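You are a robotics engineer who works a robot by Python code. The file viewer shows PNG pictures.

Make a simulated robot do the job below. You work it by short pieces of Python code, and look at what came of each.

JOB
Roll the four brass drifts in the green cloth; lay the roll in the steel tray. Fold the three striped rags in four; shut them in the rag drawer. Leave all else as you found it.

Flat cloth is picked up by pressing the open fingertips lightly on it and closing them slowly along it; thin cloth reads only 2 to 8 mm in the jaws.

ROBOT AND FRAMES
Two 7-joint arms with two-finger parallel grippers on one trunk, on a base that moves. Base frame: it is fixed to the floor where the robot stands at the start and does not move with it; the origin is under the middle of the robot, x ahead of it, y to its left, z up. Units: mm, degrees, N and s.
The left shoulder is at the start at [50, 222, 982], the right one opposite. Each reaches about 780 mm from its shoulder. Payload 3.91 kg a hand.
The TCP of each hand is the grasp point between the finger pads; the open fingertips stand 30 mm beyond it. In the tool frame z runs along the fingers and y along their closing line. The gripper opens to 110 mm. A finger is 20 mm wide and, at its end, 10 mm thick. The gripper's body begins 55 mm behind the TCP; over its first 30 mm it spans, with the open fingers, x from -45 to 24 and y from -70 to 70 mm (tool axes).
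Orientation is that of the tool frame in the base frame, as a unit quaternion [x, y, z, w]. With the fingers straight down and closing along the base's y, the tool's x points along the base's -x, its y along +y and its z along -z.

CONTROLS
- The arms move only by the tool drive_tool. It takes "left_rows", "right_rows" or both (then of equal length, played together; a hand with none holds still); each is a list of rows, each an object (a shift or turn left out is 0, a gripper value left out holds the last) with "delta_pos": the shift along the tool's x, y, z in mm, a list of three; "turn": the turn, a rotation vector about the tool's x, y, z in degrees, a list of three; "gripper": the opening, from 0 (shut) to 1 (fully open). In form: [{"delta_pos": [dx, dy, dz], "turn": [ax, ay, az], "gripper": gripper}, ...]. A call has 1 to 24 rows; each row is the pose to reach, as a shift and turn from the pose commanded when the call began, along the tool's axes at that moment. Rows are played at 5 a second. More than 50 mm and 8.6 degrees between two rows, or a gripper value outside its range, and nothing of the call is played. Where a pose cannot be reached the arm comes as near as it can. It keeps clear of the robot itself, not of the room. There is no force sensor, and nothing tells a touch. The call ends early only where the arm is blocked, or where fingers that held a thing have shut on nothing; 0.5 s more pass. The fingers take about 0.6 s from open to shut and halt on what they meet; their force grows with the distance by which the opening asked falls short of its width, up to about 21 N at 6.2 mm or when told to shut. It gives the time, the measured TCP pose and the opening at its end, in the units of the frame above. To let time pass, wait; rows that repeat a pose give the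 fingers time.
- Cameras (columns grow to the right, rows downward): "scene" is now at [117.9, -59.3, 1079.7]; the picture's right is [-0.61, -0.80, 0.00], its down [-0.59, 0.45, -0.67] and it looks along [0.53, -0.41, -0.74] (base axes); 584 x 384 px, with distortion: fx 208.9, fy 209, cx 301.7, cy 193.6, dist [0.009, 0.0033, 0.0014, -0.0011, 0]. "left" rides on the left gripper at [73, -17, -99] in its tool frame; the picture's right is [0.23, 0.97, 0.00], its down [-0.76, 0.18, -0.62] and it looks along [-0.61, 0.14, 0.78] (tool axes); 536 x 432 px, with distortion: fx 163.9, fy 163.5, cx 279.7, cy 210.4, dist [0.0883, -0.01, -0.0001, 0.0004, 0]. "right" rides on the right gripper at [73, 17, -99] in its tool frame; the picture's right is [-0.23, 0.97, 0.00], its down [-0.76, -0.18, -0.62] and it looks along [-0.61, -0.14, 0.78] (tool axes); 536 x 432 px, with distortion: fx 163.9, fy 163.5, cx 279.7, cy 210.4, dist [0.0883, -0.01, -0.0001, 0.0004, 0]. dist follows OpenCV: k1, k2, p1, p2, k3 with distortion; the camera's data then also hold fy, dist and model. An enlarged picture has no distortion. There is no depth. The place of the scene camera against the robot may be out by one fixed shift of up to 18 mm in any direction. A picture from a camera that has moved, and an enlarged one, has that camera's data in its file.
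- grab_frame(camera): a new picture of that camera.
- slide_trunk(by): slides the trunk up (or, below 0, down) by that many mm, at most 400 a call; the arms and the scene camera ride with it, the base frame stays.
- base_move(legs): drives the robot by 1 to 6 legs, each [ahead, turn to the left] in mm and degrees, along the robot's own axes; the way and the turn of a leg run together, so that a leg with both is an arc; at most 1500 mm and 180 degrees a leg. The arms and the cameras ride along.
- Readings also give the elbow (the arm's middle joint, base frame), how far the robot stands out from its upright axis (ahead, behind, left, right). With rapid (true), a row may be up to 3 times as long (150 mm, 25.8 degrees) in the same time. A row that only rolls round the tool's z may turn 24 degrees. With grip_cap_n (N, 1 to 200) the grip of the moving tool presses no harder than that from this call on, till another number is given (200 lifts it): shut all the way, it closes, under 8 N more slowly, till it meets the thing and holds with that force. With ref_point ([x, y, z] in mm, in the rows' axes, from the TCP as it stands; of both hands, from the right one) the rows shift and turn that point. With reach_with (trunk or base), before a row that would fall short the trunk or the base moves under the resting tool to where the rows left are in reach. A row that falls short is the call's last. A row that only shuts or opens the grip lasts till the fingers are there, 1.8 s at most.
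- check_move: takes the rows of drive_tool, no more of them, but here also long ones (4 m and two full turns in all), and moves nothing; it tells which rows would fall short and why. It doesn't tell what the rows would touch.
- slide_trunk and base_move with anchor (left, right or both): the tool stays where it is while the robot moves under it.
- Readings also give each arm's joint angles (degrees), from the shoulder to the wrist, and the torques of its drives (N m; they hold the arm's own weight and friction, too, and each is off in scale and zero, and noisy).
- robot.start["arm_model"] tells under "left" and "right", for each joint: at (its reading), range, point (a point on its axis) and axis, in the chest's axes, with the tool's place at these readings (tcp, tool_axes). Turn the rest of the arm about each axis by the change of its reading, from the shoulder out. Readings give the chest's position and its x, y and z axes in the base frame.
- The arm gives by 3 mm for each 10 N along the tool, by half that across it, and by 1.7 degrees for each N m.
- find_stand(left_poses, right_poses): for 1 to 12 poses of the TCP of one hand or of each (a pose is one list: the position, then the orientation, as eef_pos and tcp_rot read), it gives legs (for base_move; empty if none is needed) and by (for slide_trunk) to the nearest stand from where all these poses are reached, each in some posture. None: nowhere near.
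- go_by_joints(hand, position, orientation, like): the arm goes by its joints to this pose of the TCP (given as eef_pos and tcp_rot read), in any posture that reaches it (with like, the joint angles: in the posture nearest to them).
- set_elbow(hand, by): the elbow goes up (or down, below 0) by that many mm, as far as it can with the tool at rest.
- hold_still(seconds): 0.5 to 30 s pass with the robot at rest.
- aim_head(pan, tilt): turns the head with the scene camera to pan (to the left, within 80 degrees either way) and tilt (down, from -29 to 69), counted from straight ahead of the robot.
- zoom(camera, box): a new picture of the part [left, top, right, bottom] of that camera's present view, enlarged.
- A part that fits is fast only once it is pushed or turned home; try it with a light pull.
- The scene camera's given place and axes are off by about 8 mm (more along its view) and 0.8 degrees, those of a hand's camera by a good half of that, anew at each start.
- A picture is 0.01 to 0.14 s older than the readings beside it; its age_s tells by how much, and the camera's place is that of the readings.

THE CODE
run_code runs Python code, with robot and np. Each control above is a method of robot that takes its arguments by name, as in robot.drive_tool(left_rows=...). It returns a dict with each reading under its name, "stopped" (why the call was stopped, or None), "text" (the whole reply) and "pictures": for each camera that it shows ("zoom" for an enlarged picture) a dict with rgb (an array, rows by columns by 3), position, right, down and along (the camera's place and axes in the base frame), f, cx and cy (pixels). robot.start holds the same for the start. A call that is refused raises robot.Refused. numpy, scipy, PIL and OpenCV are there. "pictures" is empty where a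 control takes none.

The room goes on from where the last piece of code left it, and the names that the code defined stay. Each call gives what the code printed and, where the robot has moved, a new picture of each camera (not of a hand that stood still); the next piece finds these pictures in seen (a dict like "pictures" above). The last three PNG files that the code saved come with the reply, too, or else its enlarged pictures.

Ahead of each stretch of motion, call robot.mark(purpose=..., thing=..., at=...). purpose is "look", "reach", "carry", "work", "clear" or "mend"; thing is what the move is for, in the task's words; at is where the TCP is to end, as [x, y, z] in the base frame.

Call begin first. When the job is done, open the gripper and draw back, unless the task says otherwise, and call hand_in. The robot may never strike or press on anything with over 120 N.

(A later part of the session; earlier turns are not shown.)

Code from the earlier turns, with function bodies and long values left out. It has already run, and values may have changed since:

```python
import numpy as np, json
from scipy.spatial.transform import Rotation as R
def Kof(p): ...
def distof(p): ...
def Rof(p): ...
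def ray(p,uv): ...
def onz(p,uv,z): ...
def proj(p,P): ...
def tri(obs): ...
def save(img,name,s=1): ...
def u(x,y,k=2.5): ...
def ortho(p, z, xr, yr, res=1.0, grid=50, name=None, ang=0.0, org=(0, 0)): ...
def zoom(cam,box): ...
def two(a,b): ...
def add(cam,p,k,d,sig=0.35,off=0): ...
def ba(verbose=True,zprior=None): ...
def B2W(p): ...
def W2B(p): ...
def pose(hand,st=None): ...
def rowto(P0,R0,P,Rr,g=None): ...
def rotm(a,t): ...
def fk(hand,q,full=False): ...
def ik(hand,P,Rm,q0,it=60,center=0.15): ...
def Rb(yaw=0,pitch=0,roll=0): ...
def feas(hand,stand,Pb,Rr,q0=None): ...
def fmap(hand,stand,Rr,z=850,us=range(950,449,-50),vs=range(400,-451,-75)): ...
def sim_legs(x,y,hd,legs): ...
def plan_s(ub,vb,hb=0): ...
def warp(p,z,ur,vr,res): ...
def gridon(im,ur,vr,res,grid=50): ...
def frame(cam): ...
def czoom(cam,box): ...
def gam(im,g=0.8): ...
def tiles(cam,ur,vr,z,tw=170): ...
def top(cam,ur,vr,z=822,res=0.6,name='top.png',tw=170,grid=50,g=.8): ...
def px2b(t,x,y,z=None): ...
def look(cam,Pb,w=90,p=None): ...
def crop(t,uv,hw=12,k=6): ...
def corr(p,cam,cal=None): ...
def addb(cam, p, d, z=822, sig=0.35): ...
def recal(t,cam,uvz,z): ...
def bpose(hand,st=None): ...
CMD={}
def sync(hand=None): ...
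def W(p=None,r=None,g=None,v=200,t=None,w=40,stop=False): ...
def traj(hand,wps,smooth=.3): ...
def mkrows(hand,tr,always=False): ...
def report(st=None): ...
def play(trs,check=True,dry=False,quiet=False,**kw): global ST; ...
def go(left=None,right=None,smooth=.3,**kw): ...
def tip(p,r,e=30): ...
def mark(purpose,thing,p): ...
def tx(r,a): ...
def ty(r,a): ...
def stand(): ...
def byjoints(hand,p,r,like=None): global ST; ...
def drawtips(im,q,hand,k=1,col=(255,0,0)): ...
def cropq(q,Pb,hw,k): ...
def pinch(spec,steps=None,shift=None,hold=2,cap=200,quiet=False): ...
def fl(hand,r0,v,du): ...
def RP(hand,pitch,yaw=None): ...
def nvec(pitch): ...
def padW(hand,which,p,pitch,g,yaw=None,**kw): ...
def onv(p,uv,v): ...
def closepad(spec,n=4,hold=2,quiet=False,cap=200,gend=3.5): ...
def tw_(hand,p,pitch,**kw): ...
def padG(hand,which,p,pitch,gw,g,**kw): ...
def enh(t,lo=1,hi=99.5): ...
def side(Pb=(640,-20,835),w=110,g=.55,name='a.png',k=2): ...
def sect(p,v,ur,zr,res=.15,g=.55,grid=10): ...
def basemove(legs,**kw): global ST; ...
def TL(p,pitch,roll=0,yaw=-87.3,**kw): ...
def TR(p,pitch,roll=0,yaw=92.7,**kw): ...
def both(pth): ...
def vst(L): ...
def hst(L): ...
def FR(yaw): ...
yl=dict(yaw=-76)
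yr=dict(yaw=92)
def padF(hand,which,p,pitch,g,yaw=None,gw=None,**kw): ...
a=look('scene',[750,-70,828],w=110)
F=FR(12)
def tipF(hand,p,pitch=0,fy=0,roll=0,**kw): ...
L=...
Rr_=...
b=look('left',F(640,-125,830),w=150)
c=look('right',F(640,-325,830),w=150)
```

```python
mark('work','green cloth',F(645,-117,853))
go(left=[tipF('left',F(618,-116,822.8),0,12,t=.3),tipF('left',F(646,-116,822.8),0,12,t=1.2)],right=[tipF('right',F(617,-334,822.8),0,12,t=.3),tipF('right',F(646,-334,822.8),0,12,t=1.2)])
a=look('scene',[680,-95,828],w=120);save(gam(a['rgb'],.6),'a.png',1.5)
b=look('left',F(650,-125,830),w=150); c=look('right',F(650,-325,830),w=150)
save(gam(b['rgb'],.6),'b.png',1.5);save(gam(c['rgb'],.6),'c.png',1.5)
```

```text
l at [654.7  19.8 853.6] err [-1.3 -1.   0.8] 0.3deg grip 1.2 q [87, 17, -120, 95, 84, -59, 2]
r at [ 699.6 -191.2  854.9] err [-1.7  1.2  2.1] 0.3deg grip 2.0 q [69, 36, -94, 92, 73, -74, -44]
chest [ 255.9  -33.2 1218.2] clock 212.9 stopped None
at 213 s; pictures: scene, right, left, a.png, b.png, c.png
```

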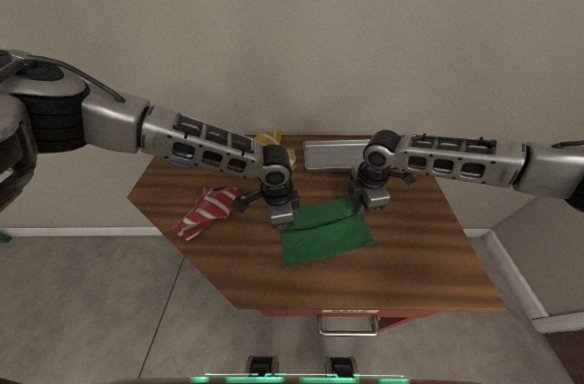

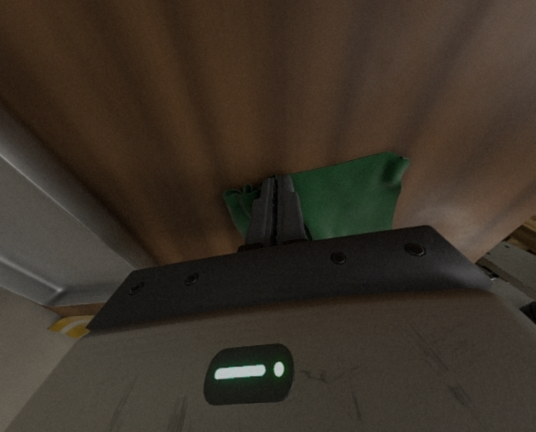

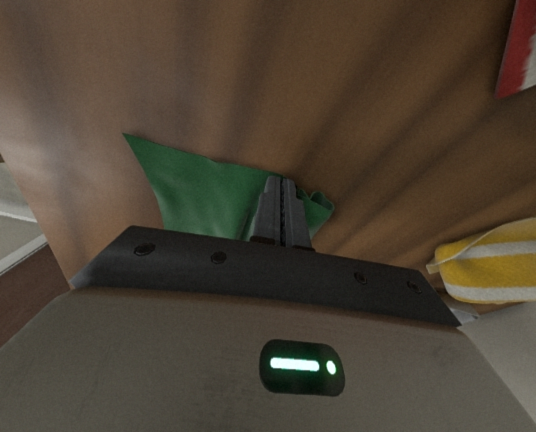

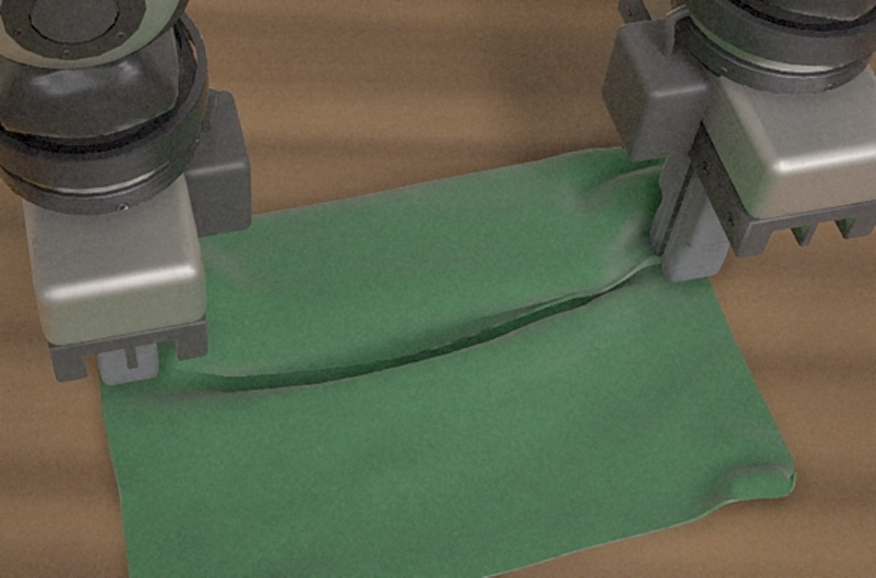

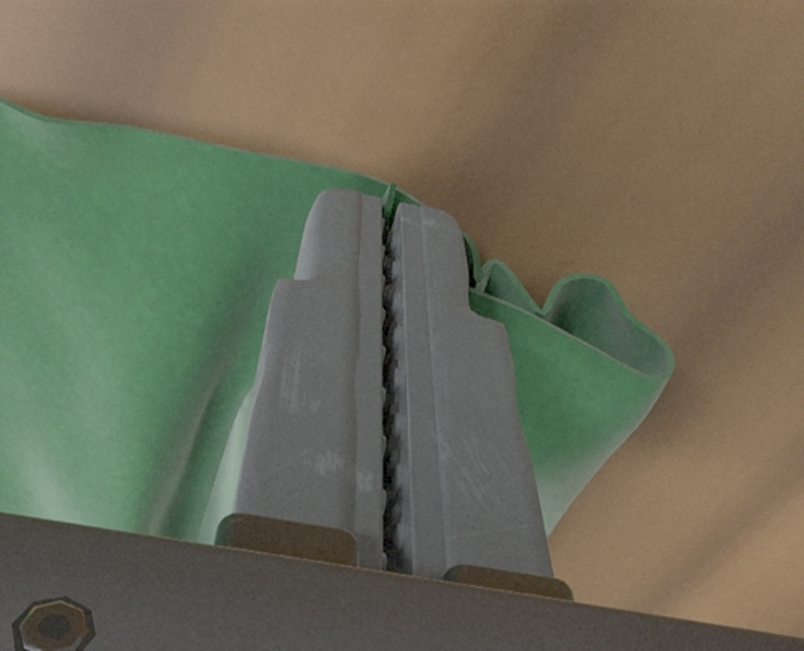

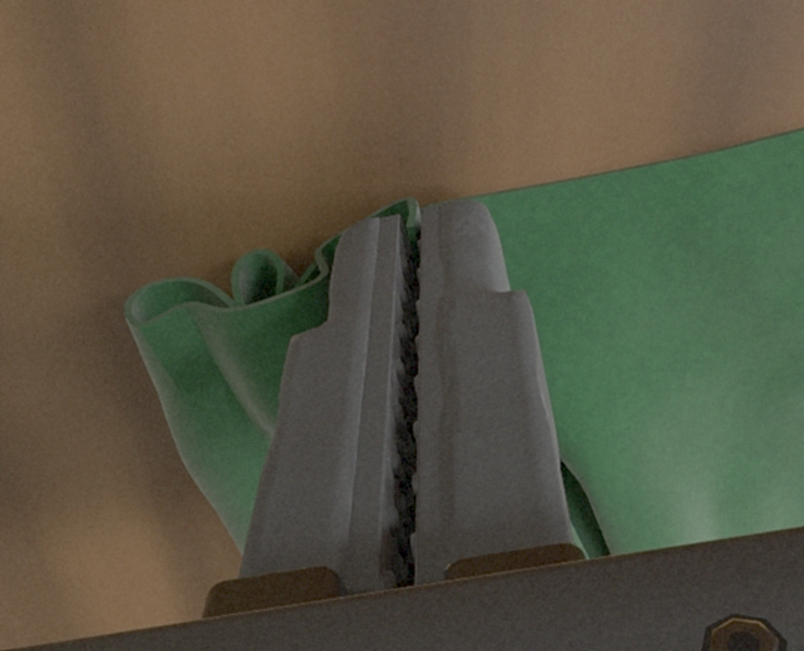

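```python
t=top('scene',(480,820),(-260,100),z=822,res=.45,name='a.png',g=.6,grid=25)
t2=top('left',(600,760),(-80,70),z=824,res=.25,name='b.png',grid=20,g=.6)
t3=top('right',(630,790),(-230,-90),z=824,res=.25,name='c.png',grid=20,g=.6)
```

```text
at 213 s; pictures: a.png, b.png, c.png
```

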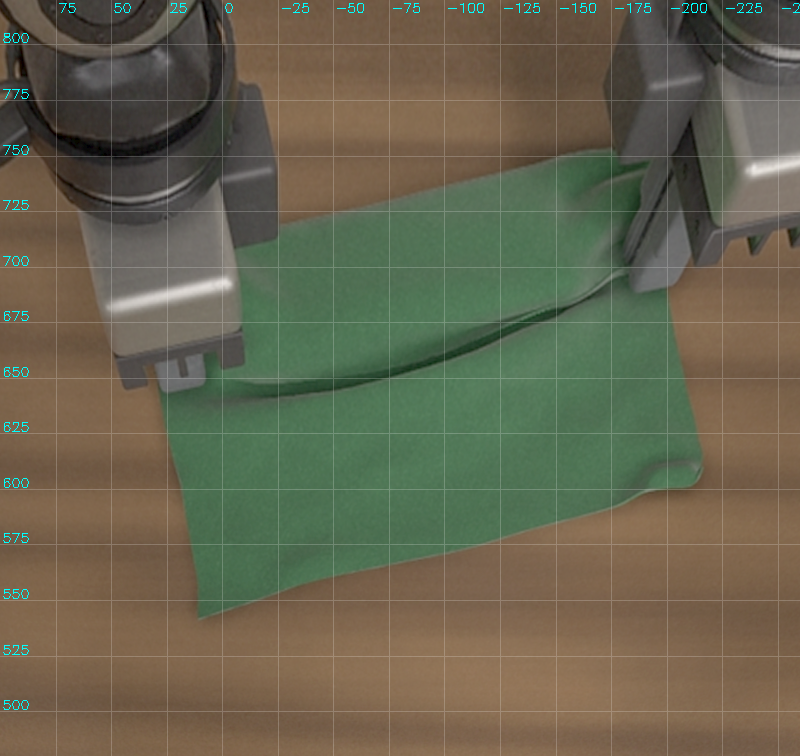

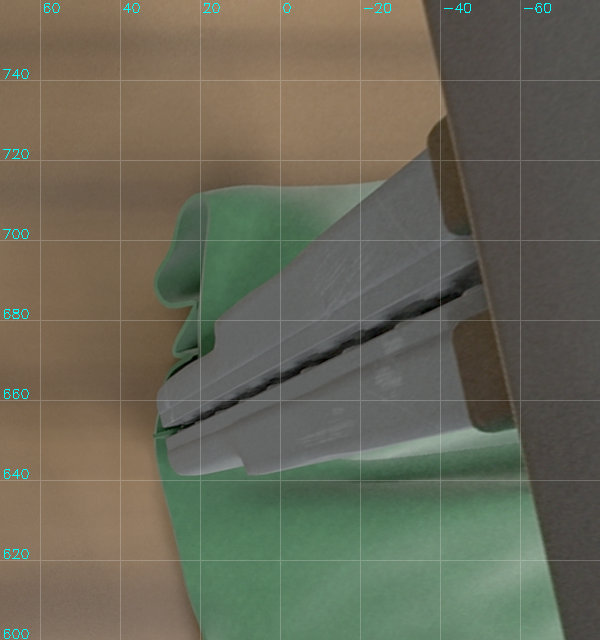

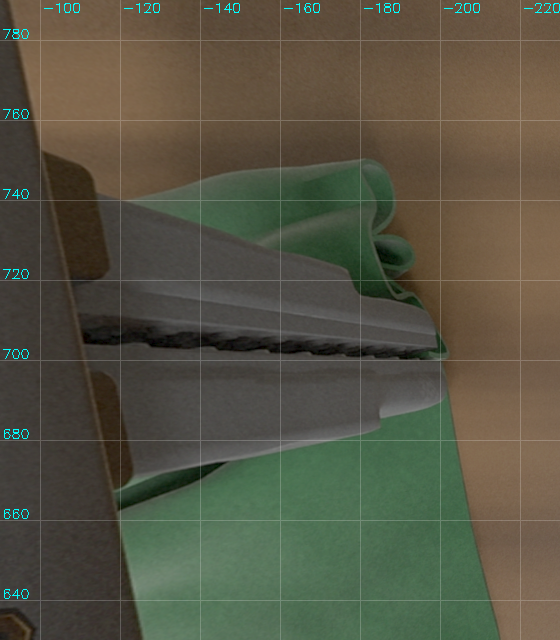

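```python
mark('mend','green cloth',F(608,-117,853))
go(left=[tipF('left',F(607,-117,823.2),0,12,t=1.0,stop=True),tipF('left',F(602,-117,828),0,12,g=16,t=.4,stop=True)],
   right=[tipF('right',F(606,-333,823.2),0,12,t=1.0,stop=True),tipF('right',F(601,-333,828),0,12,g=16,t=.4,stop=True)],quiet=True)
mark('reach','green cloth',F(640,-225,885))
go(left=[tipF('left',F(598,-115,850),0,12,v=120),tipF('left',F(520,-105,866),0,12,v=150,g=25)],
   right=[tipF('right',F(600,-333,855),0,12,v=120),tipF('right',F(640,-235,862),0,12,v=150,g=95)])
t=top('scene',(480,820),(-260,100),z=822,res=.45,name='a.png',g=.6,grid=25)
b=look('left',F(600,-140,830),w=220); c=look('right',F(640,-260,830),w=260)
save(gam(b['rgb'],.6),'b.png',1.5);save(gam(c['rgb'],.6),'c.png',1.5)
```

```text
l at [530.3   5.5 896.3] err [-0.1  0.1  0.3] 0.3deg grip 24.2 q [91, 16, -120, 122, 74, -65, 32]
r at [675.  -96.2 892.2] err [0.2 0.6 0.2] 0.3deg grip 94.8 q [72, 24, -93, 95, 72, -81, -29]
chest [ 256.7  -33.3 1218. ] clock 217.1 stopped None
at 217 s; pictures: scene, right, left, a.png, b.png, c.png
```

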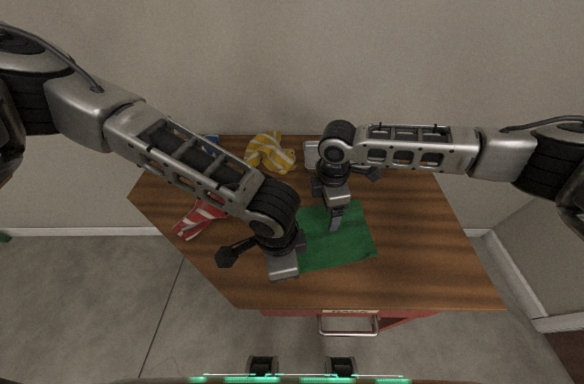

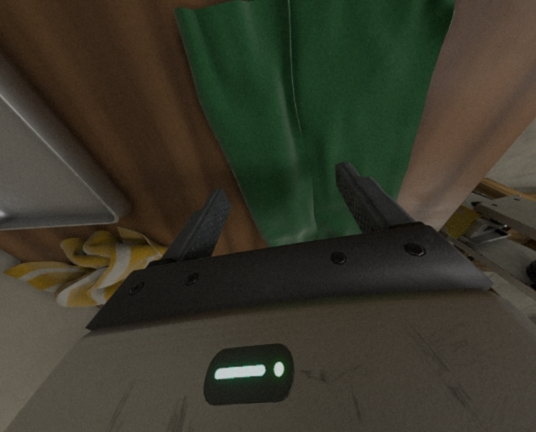

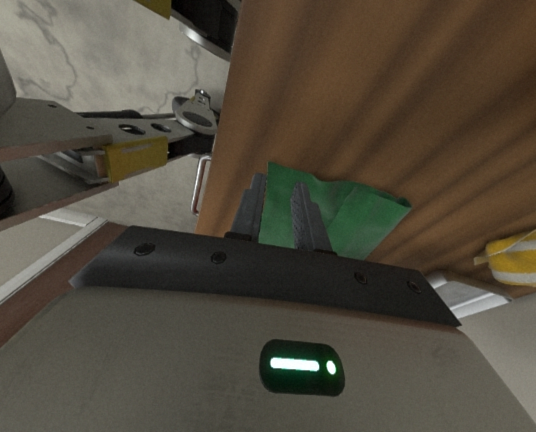

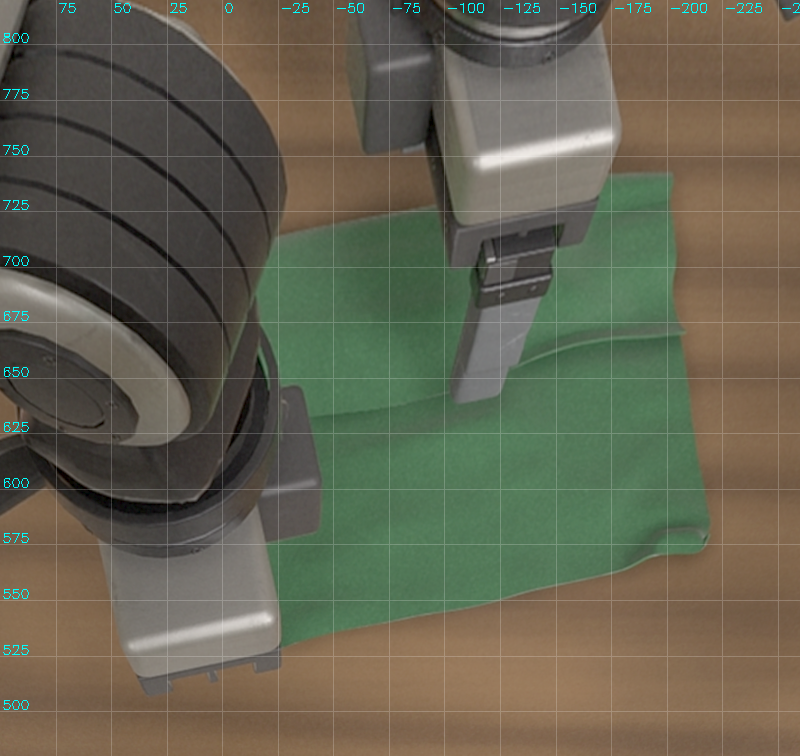

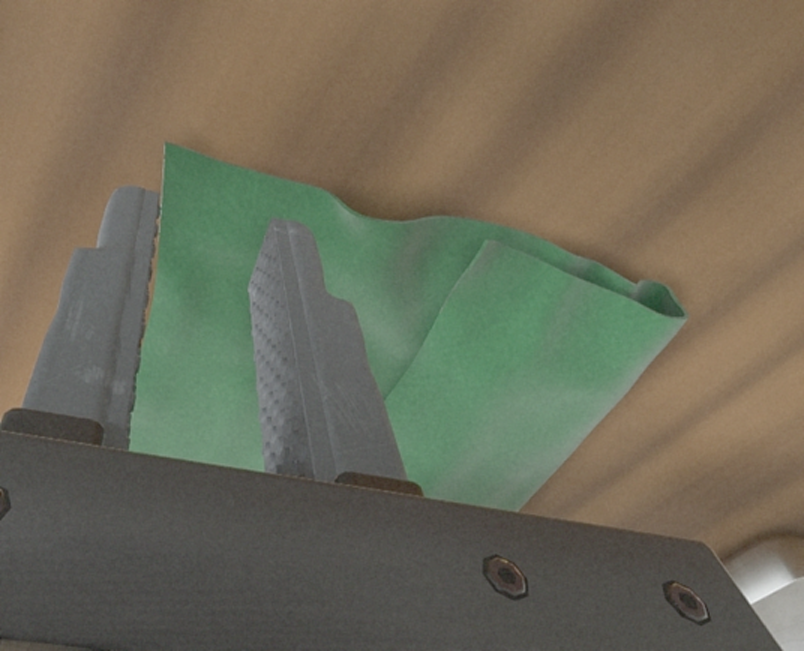

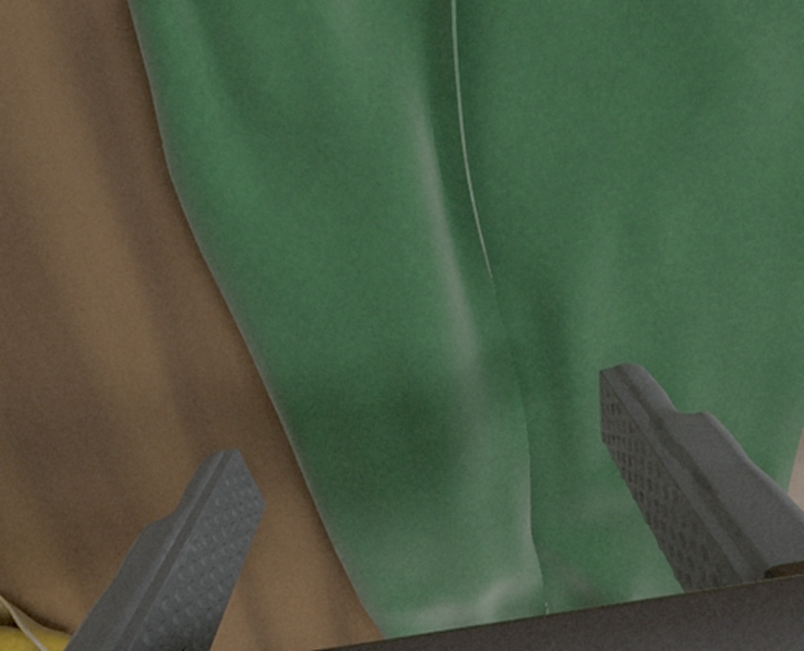

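```python
mark('work','green cloth',F(700,-222,856))
yr=dict(yaw=102)
go(right=[padF('right',-1,F(599,-222,845),0,100,v=100,**yr),padF('right',-1,F(601,-222,827),0,100,v=60,**yr),padF('right',-1,F(653,-222,826.5),0,100,v=40,**yr)])
t=top('scene',(480,820),(-260,100),z=822,res=.45,name='a.png',g=.6,grid=25)
b=look('left',F(660,-140,830),w=160); c=look('right',F(680,-270,830),w=300)
save(gam(b['rgb'],.6),'b.png',1.5);save(gam(c['rgb'],.6),'c.png',1.5)
```

```text
l at [530.2   5.4 896.2] err [-0.2  0.   0.2] 0.3deg grip 24.2 q [91, 16, -120, 122, 74, -65, 32]
r at [732.8 -70.7 857.5] err [-1.   0.3  1. ] 0.2deg grip 99.5 q [70, 14, -92, 73, 73, -78, -41]
chest [ 256.5  -33.4 1218. ] clock 219.8 stopped None
at 220 s; pictures: scene, right, a.png, b.png, c.png
```

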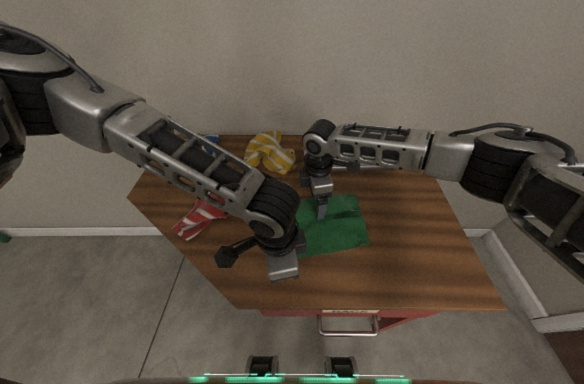

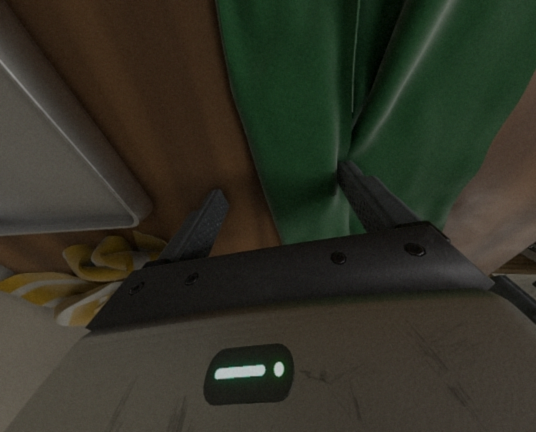

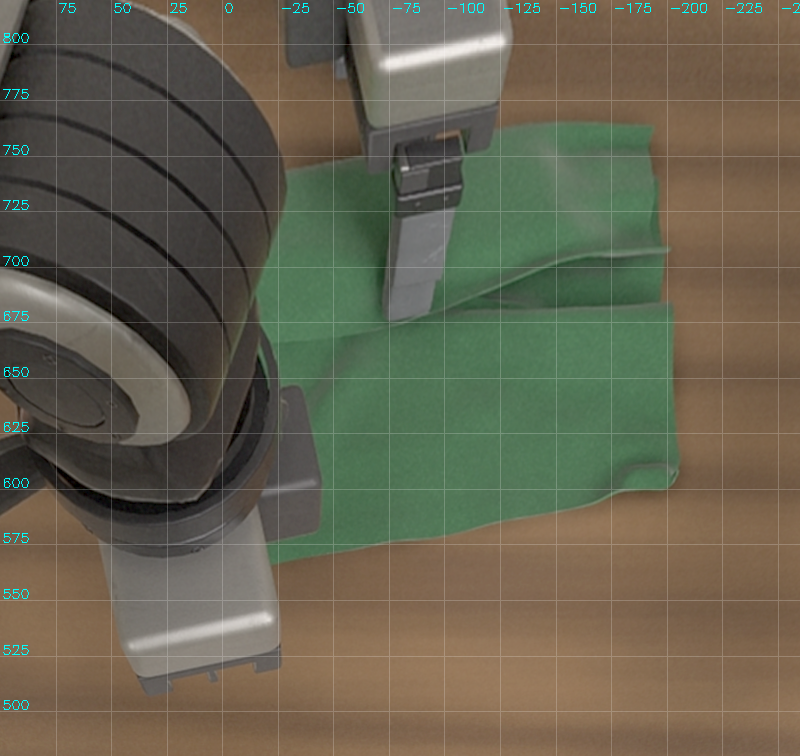

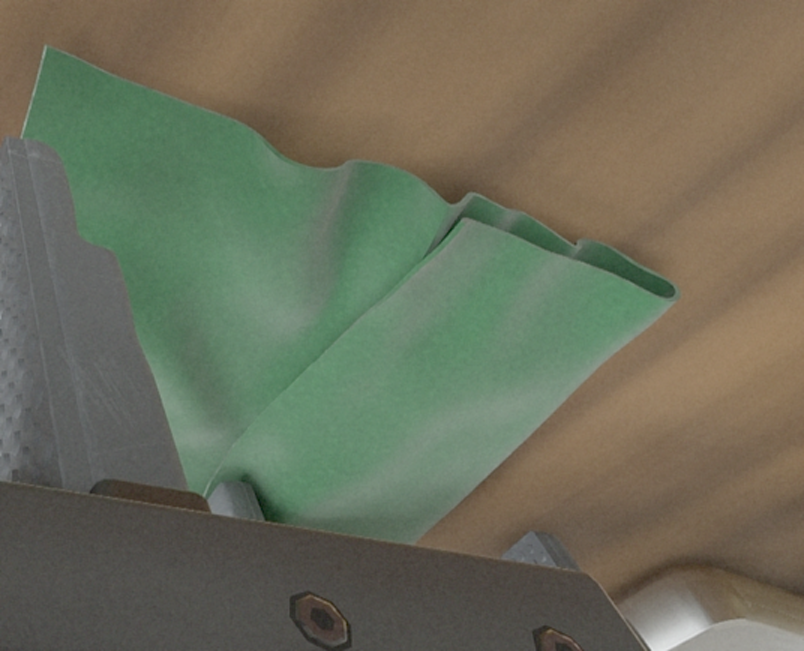

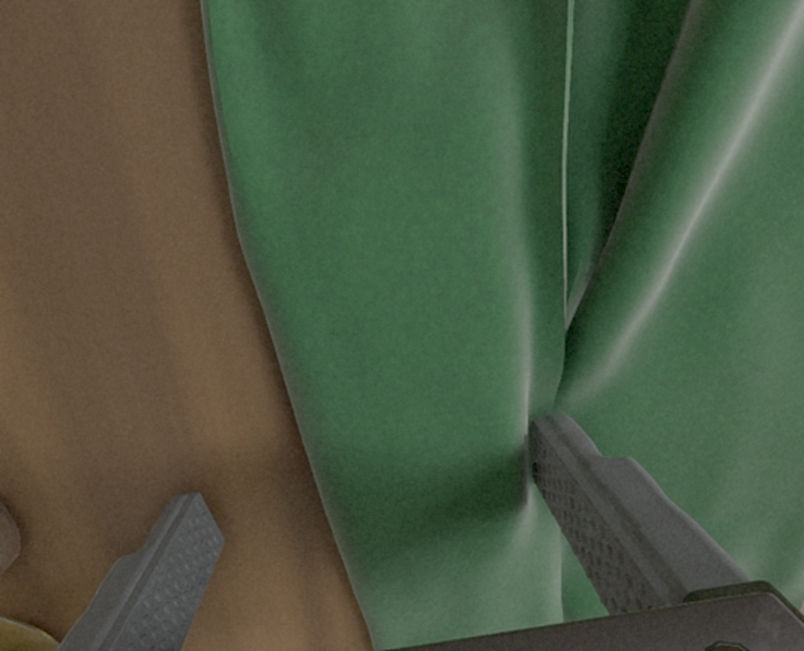

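```python
mark('work','green cloth',F(694,-222,858))
go(right=[padF('right',-1,F(652,-222,828.3),0,64,t=.8,stop=True,**yr),padF('right',1,F(717,-222,828.3),0,42,t=1.2,stop=True,**yr),W(t=.4,stop=True)])
t=top('scene',(480,820),(-260,100),z=822,res=.45,name='a.png',g=.6,grid=25)
b=look('left',F(670,-140,830),w=150); c=look('right',F(680,-270,830),w=300)
save(gam(b['rgb'],.6),'b.png',1.5);save(gam(c['rgb'],.6),'c.png',1.5)
```

```text
l at [530.2   5.4 896.3] err [-0.2  0.   0.3] 0.3deg grip 24.2 q [91, 16, -120, 122, 74, -65, 32]
r at [726.6 -72.1 860.5] err [-0.4  0.4  2.2] 0.3deg grip 43.7 q [70, 15, -93, 75, 73, -77, -39]
chest [ 256.4  -33.3 1218.9] clock 223.1 stopped None
at 226 s; pictures: scene, right, a.png, b.png, c.png
```

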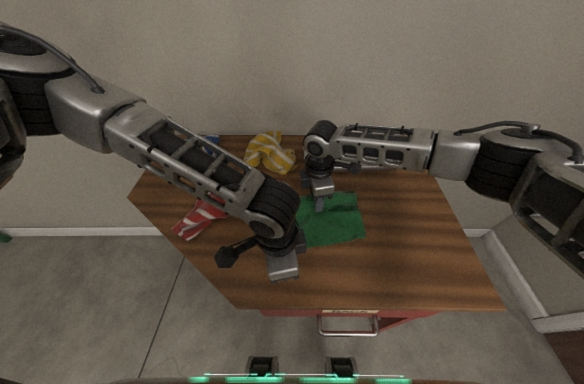

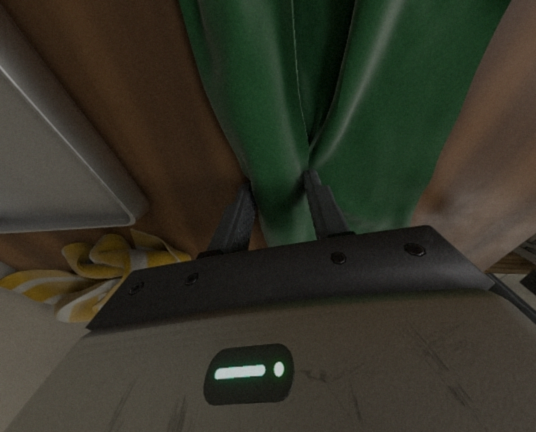

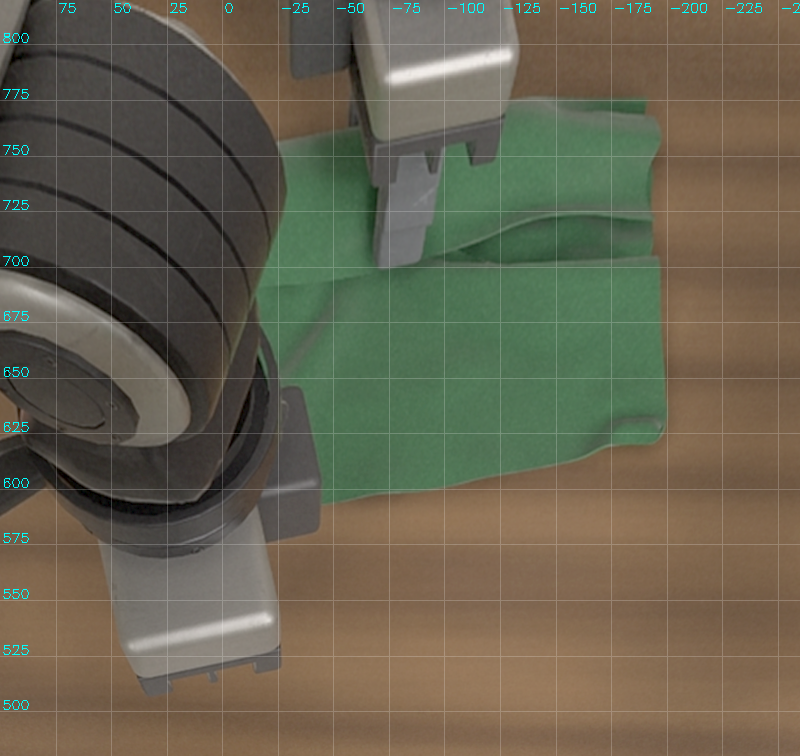

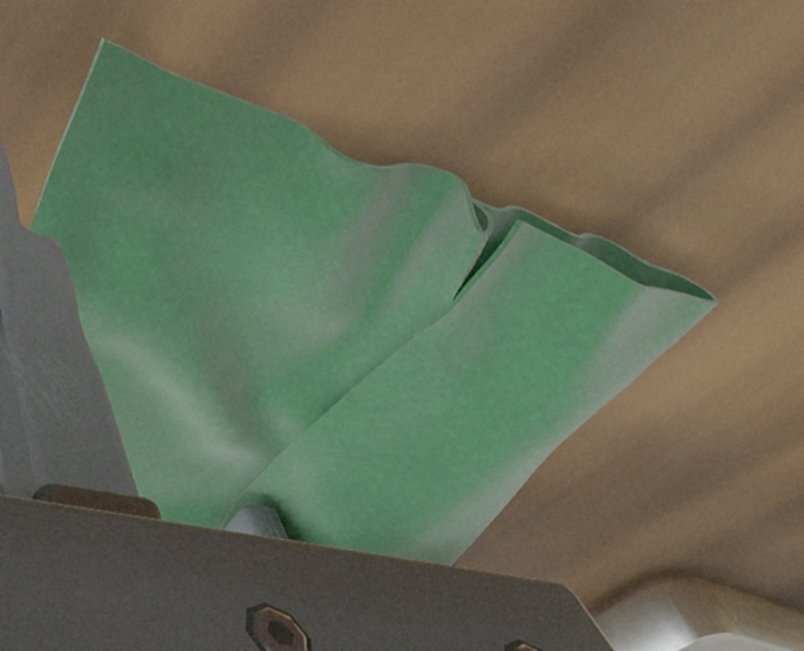

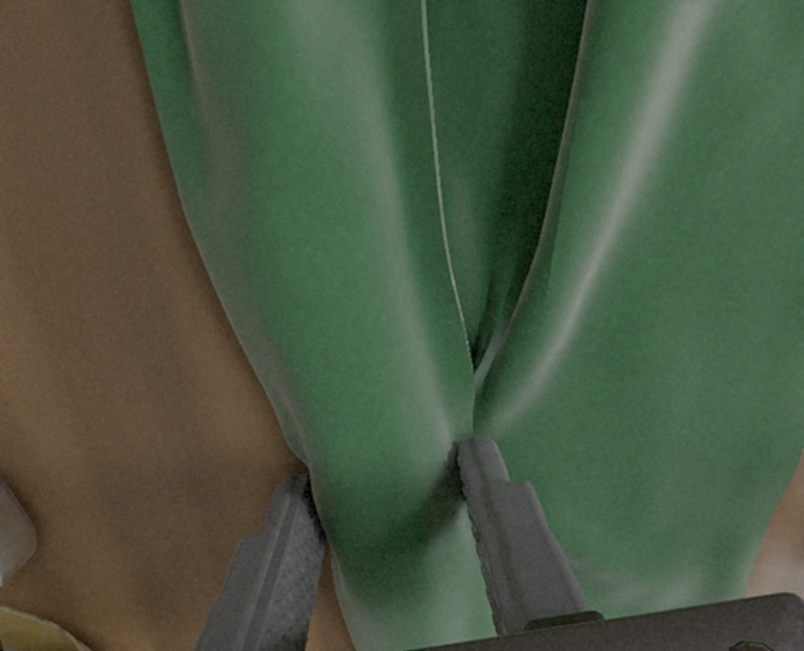

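```python
for nm,(x,y) in dict(corner=(103,40),e=(70,135),e2=(35,228)).items():
    print(nm,np.round(W2B(onz(b,[[x/1.5,y/1.5]],820)[0]),1))
cl=W2B(onz(b,[[103/1.5,40/1.5]],820)[0])
mark('reach','green cloth',[625,-187,870])
P0=CMD['right'][0].copy()
go(right=[W(P0+[0,0,2],g=58,t=.4,stop=True),W(P0+[-4,-2,40],v=120),padF('right',1,[650,-180,856],-5,30,v=160,yaw=98),padF('right',1,[642,-186,843],-5,26,v=100,yaw=98)],
   left=[W(t=.8),padF('left',1,[cl[0]+20,cl[1]-8,840],-5,26,v=70,yaw=-80)])
t=top('scene',(480,820),(-260,100),z=822,res=.45,name='a.png',g=.6,grid=25)
b=look('left',[cl[0]+30,cl[1]-10,822],w=150); c=look('right',[650,-190,822],w=150)
save(gam(b['rgb'],.6),'b.png',1.5);save(gam(c['rgb'],.6),'c.png',1.5)
```

```text
corner [576.4  26.7 820. ]
e [582.8   5.5 820. ]
e2 [589.4 -18.7 820. ]
l at [586.2  16.7 871.1] err [-0.  -0.2  0.1] 0.2deg grip 24.2 q [90, 19, -121, 108, 84, -60, 10]
r at [ 631.8 -187.3  873.9] err [ 0.1  0.2 -0.1] 0.2deg grip 25.0 q [69, 41, -94, 107, 74, -80, -31]
chest [ 256.9  -33.3 1218.8] clock 229.3 stopped None
at 229 s; pictures: scene, right, left, a.png, b.png, c.png
```

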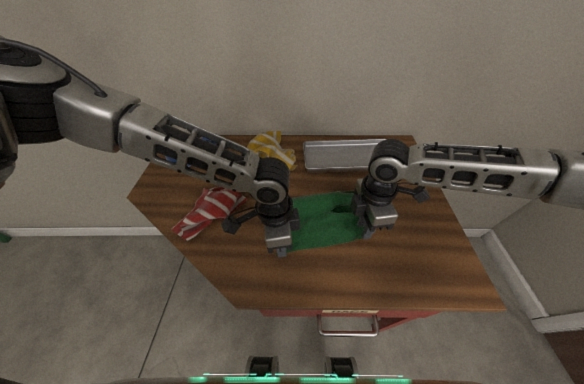

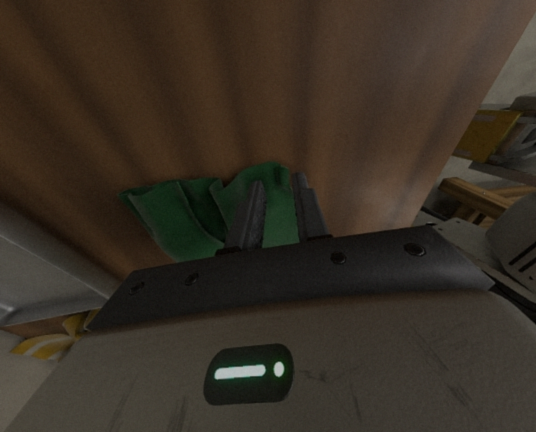

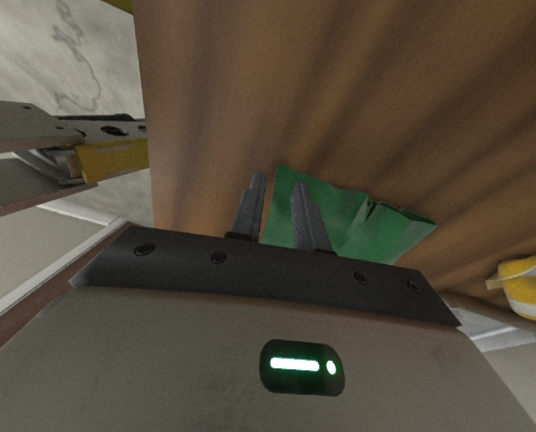

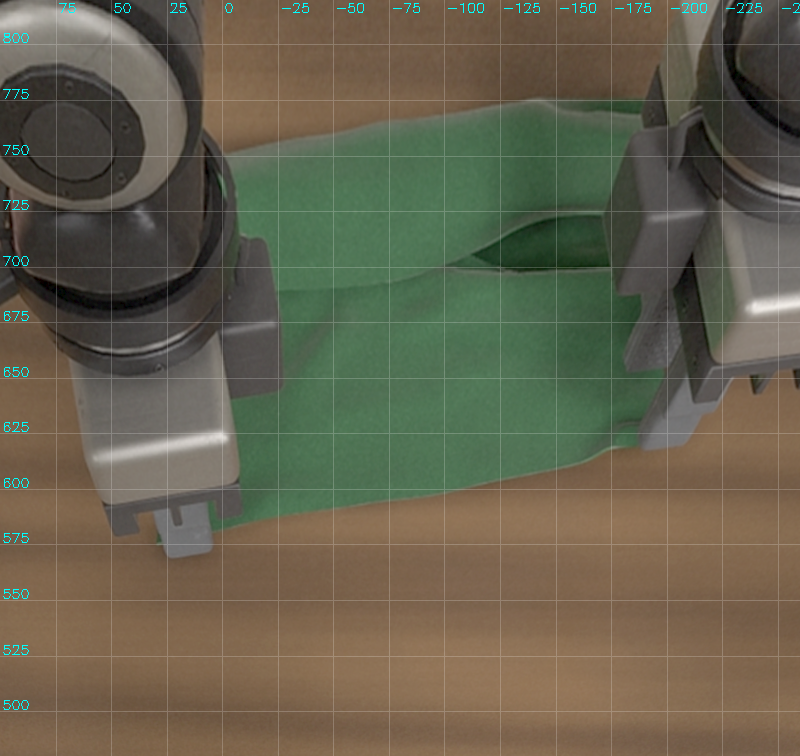

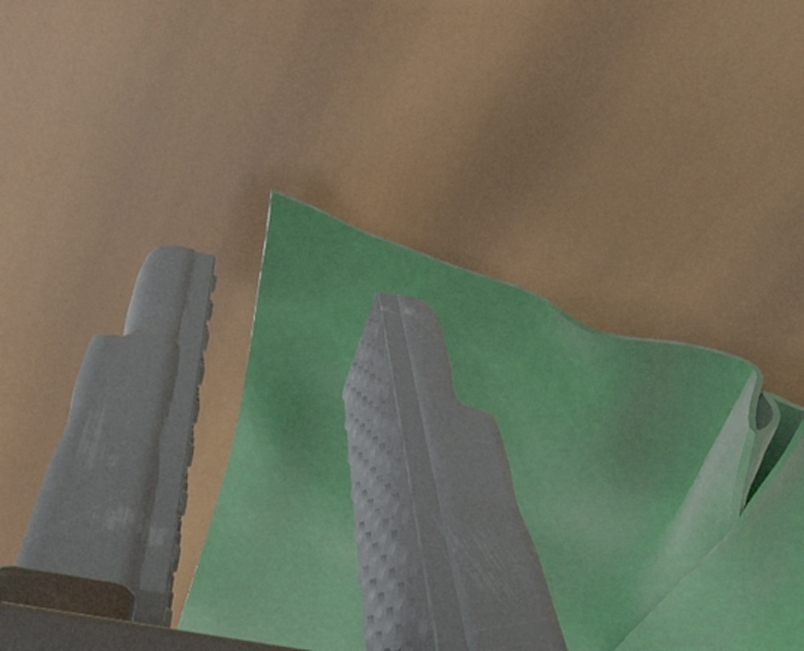

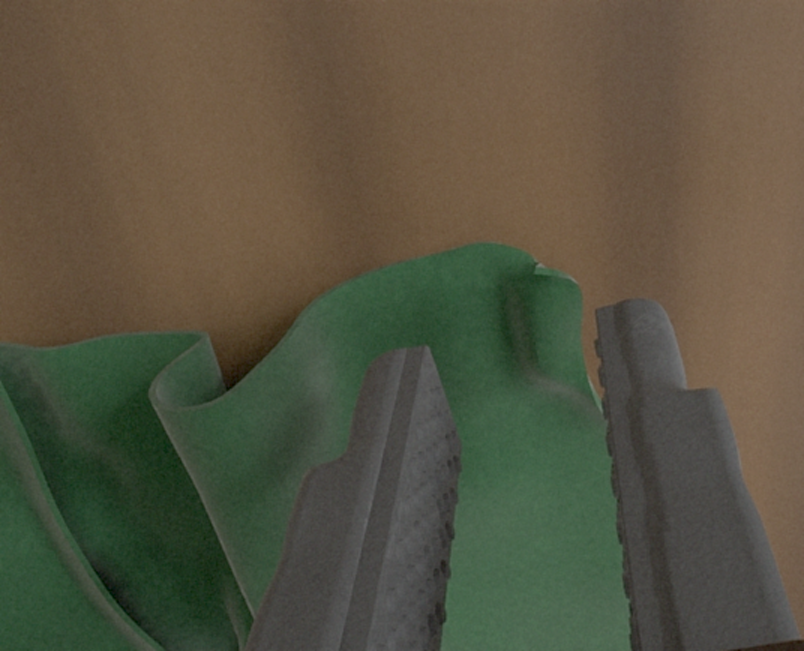

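```python
for nm,(x,y) in dict(corner=(575,280),e=(585,370),e2=(603,410),side=(485,243)).items():
    print(nm,np.round(W2B(onz(c,[[x/1.5,y/1.5]],822)[0]),1))
mark('reach','green cloth',[597,19,851])
def biteW(hand,which,p,yaw,pitch=None,g=26,zh=829,z0=821.6,z1=820.4,**kw):
    """edge bite: pad 'which' (inner) stays at p, the outer pad sweeps in on the bench"""
    pitch=4*which if pitch is None else pitch
    return [padF(hand,which,[p[0],p[1],zh],pitch,g,yaw=yaw,v=kw.get('v',80)),padF(hand,which,[p[0],p[1],z0],pitch,g,yaw=yaw,t=.35,stop=True),
            padF(hand,which,[p[0],p[1],z1],pitch,0,gw=3.5,yaw=yaw,t=.9,stop=True),W(t=.4,stop=True)]
go(left=biteW('left',1,[598,21],-77),right=biteW('right',1,[637,-188],96))
F=FR(10)
def toF(P,yaw): c_,s_=np.cos(np.radians(yaw)),np.sin(np.radians(yaw));return np.array([P[0]*c_+P[1]*s_,-P[0]*s_+P[1]*c_,P[2]])
def tipnow(hand): P,Rr,g=CMD[hand];return P+Rr.apply([0,0,30])
print(toF(tipnow('left'),10),toF(tipnow('right'),10))
mark('work','green cloth',F(565,-83,865))
go(left=[tipF('left',F(585,-83,830),2,10,v=50),tipF('left',F(563,-82,836),0,10,v=50)],right=[tipF('right',F(585,-296,830),2,10,v=50),tipF('right',F(563,-297,836),0,10,v=50)])
t=top('scene',(480,820),(-260,100),z=822,res=.45,name='a.png',g=.6,grid=25)
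b=look('left',F(650,-100,825),w=220); c=look('right',F(650,-280,825),w=220)
save(gam(b['rgb'],.6),'b.png',1.5);save(gam(c['rgb'],.6),'c.png',1.5)
```

```text
corner [ 618.  -193.4  822. ]
e [ 617.3 -175.5  822. ]
e2 [ 614.3 -166.4  822. ]
side [ 632.9 -201.9  822. ]
l at [594.4  19.6 851.3] err [ 0.2 -0.5  1.1] 0.2deg grip 2.3 q [88, 17, -125, 110, 70, -59, 23]
r at [ 633.5 -188.2  850.8] err [0.3 0.2 0.6] 0.1deg grip 7.4 q [66, 43, -96, 110, 61, -74, -24]
chest [ 256.5  -33.3 1218.8] clock 231.9 stopped None
[590.8 -83.3 820.3] [ 592.9 -295.6  820.3]
l at [568.9  16.9 866.1] err [ 0.2 -0.1  0.1] 0.1deg grip 2.3 q [89, 18, -123, 114, 74, -60, 20]
r at [ 606.1 -194.4  866.7] err [0.1 0.3 0.7] 0.2deg grip 7.4 q [67, 46, -96, 116, 65, -77, -27]
chest [ 256.8  -33.3 1218.8] clock 233.3 stopped None
at 233 s; pictures: scene, right, left, a.png, b.png, c.png
```

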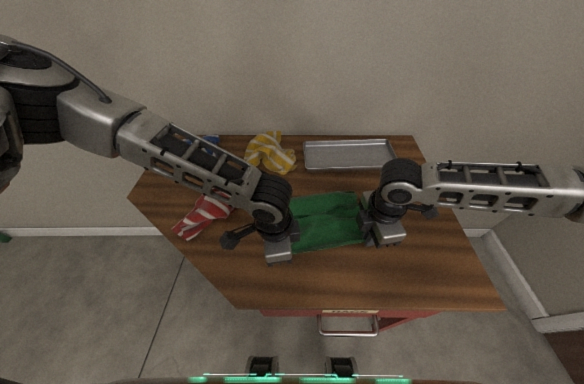

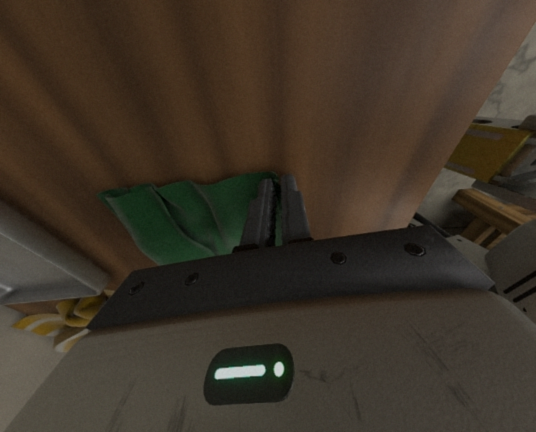

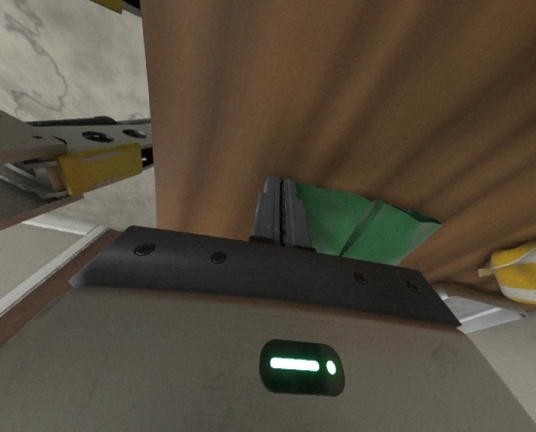

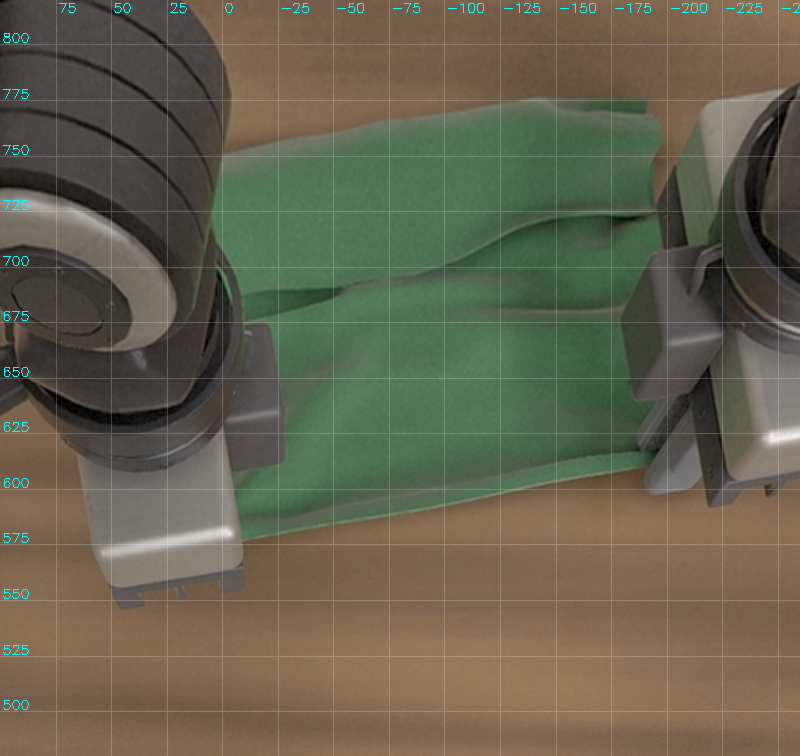

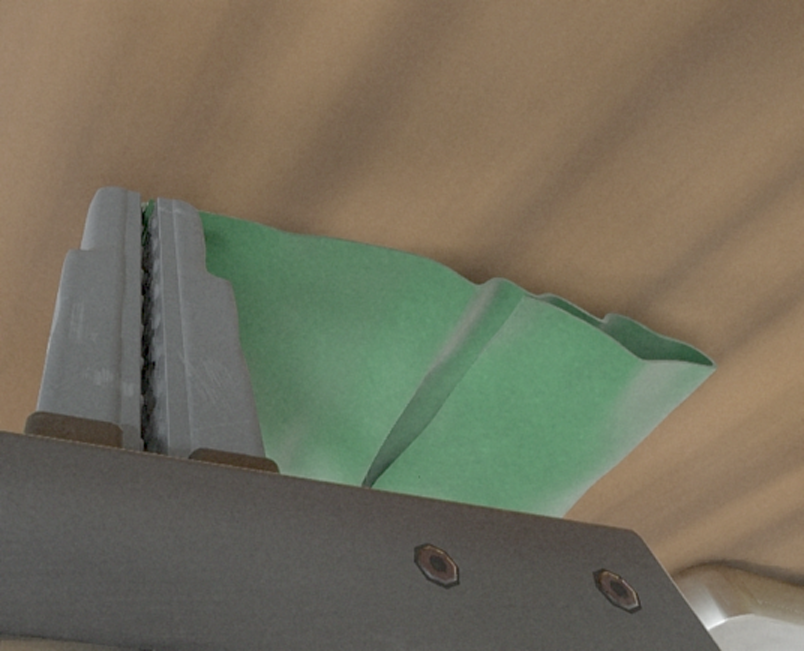

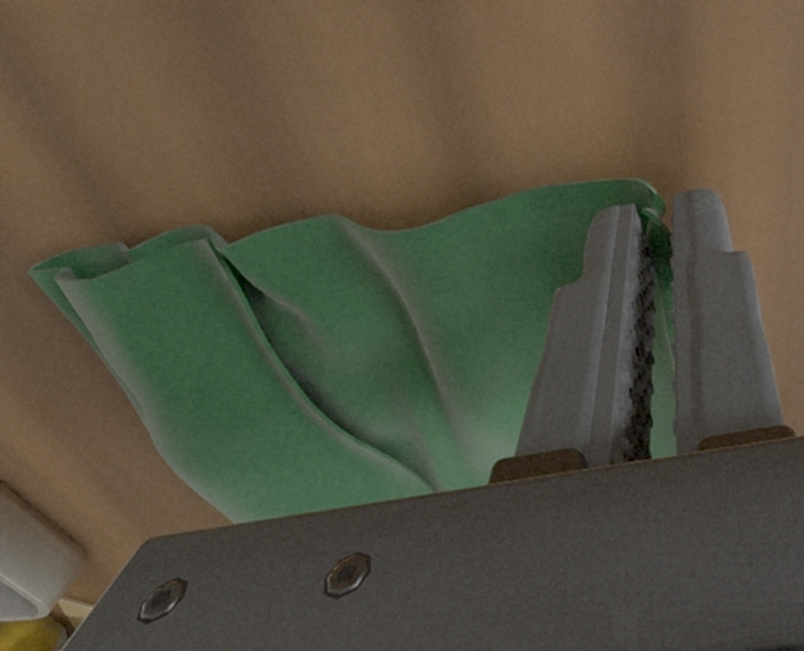

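```python
mark('work','green cloth',F(778,-140,858))
pth=[(550,836,107,0,0,.5),(572,882,104,0,0,.5),(625,922,92,0,3,.5),(690,934,78,0,6,.5),(745,905,66,0,9,.5),(772,862,62,0,9,.5),(779,829,62,0,9,.5)]
sc=[-190,-191,-195,-200,-203,-203,-203]
L=[tipF('left',F(a_,s_+hw,z_),p_,10,roll=-r_,t=t_) for (a_,z_,hw,p_,r_,t_),s_ in zip(pth,sc)]
Rr_=[tipF('right',F(a_,s_-hw,z_),p_,10,roll=r_,t=t_) for (a_,z_,hw,p_,r_,t_),s_ in zip(pth,sc)]
go(left=L,right=Rr_,dry=True)
```

```text
19 rows: every row is in reach
at 233 s; pictures: scene
```

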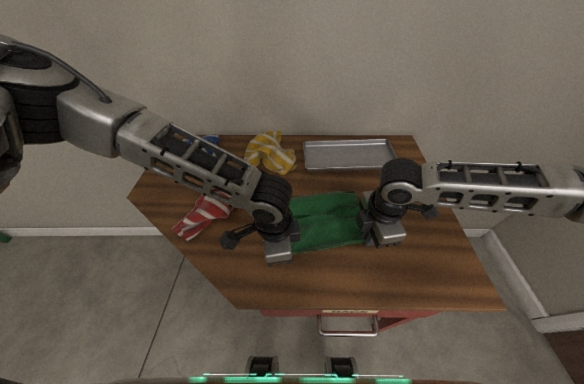

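```python
go(left=L,right=Rr_)
t=top('scene',(600,860),(-240,100),z=826,res=.4,name='a.png',g=.6,grid=25)
b=look('left',F(730,-105,825),w=200); c=look('right',F(730,-300,825),w=200)
save(gam(b['rgb'],.6),'b.png',1.5);save(gam(c['rgb'],.6),'c.png',1.5)
```

```text
l at [790.9   1.2 858.2] err [ 0.   0.2 -0.4] 0.1deg grip 2.3 q [79, 10, -109, 58, 97, -59, -33]
r at [ 813.9 -129.5  858.9] err [-0.1  0.9  0.3] 0.2deg grip 7.4 q [70, 14, -85, 49, 83, -73, -66]
chest [ 256.8  -33.2 1218.1] clock 237.6 stopped None
at 238 s; pictures: scene, right, left, a.png, b.png, c.png
```

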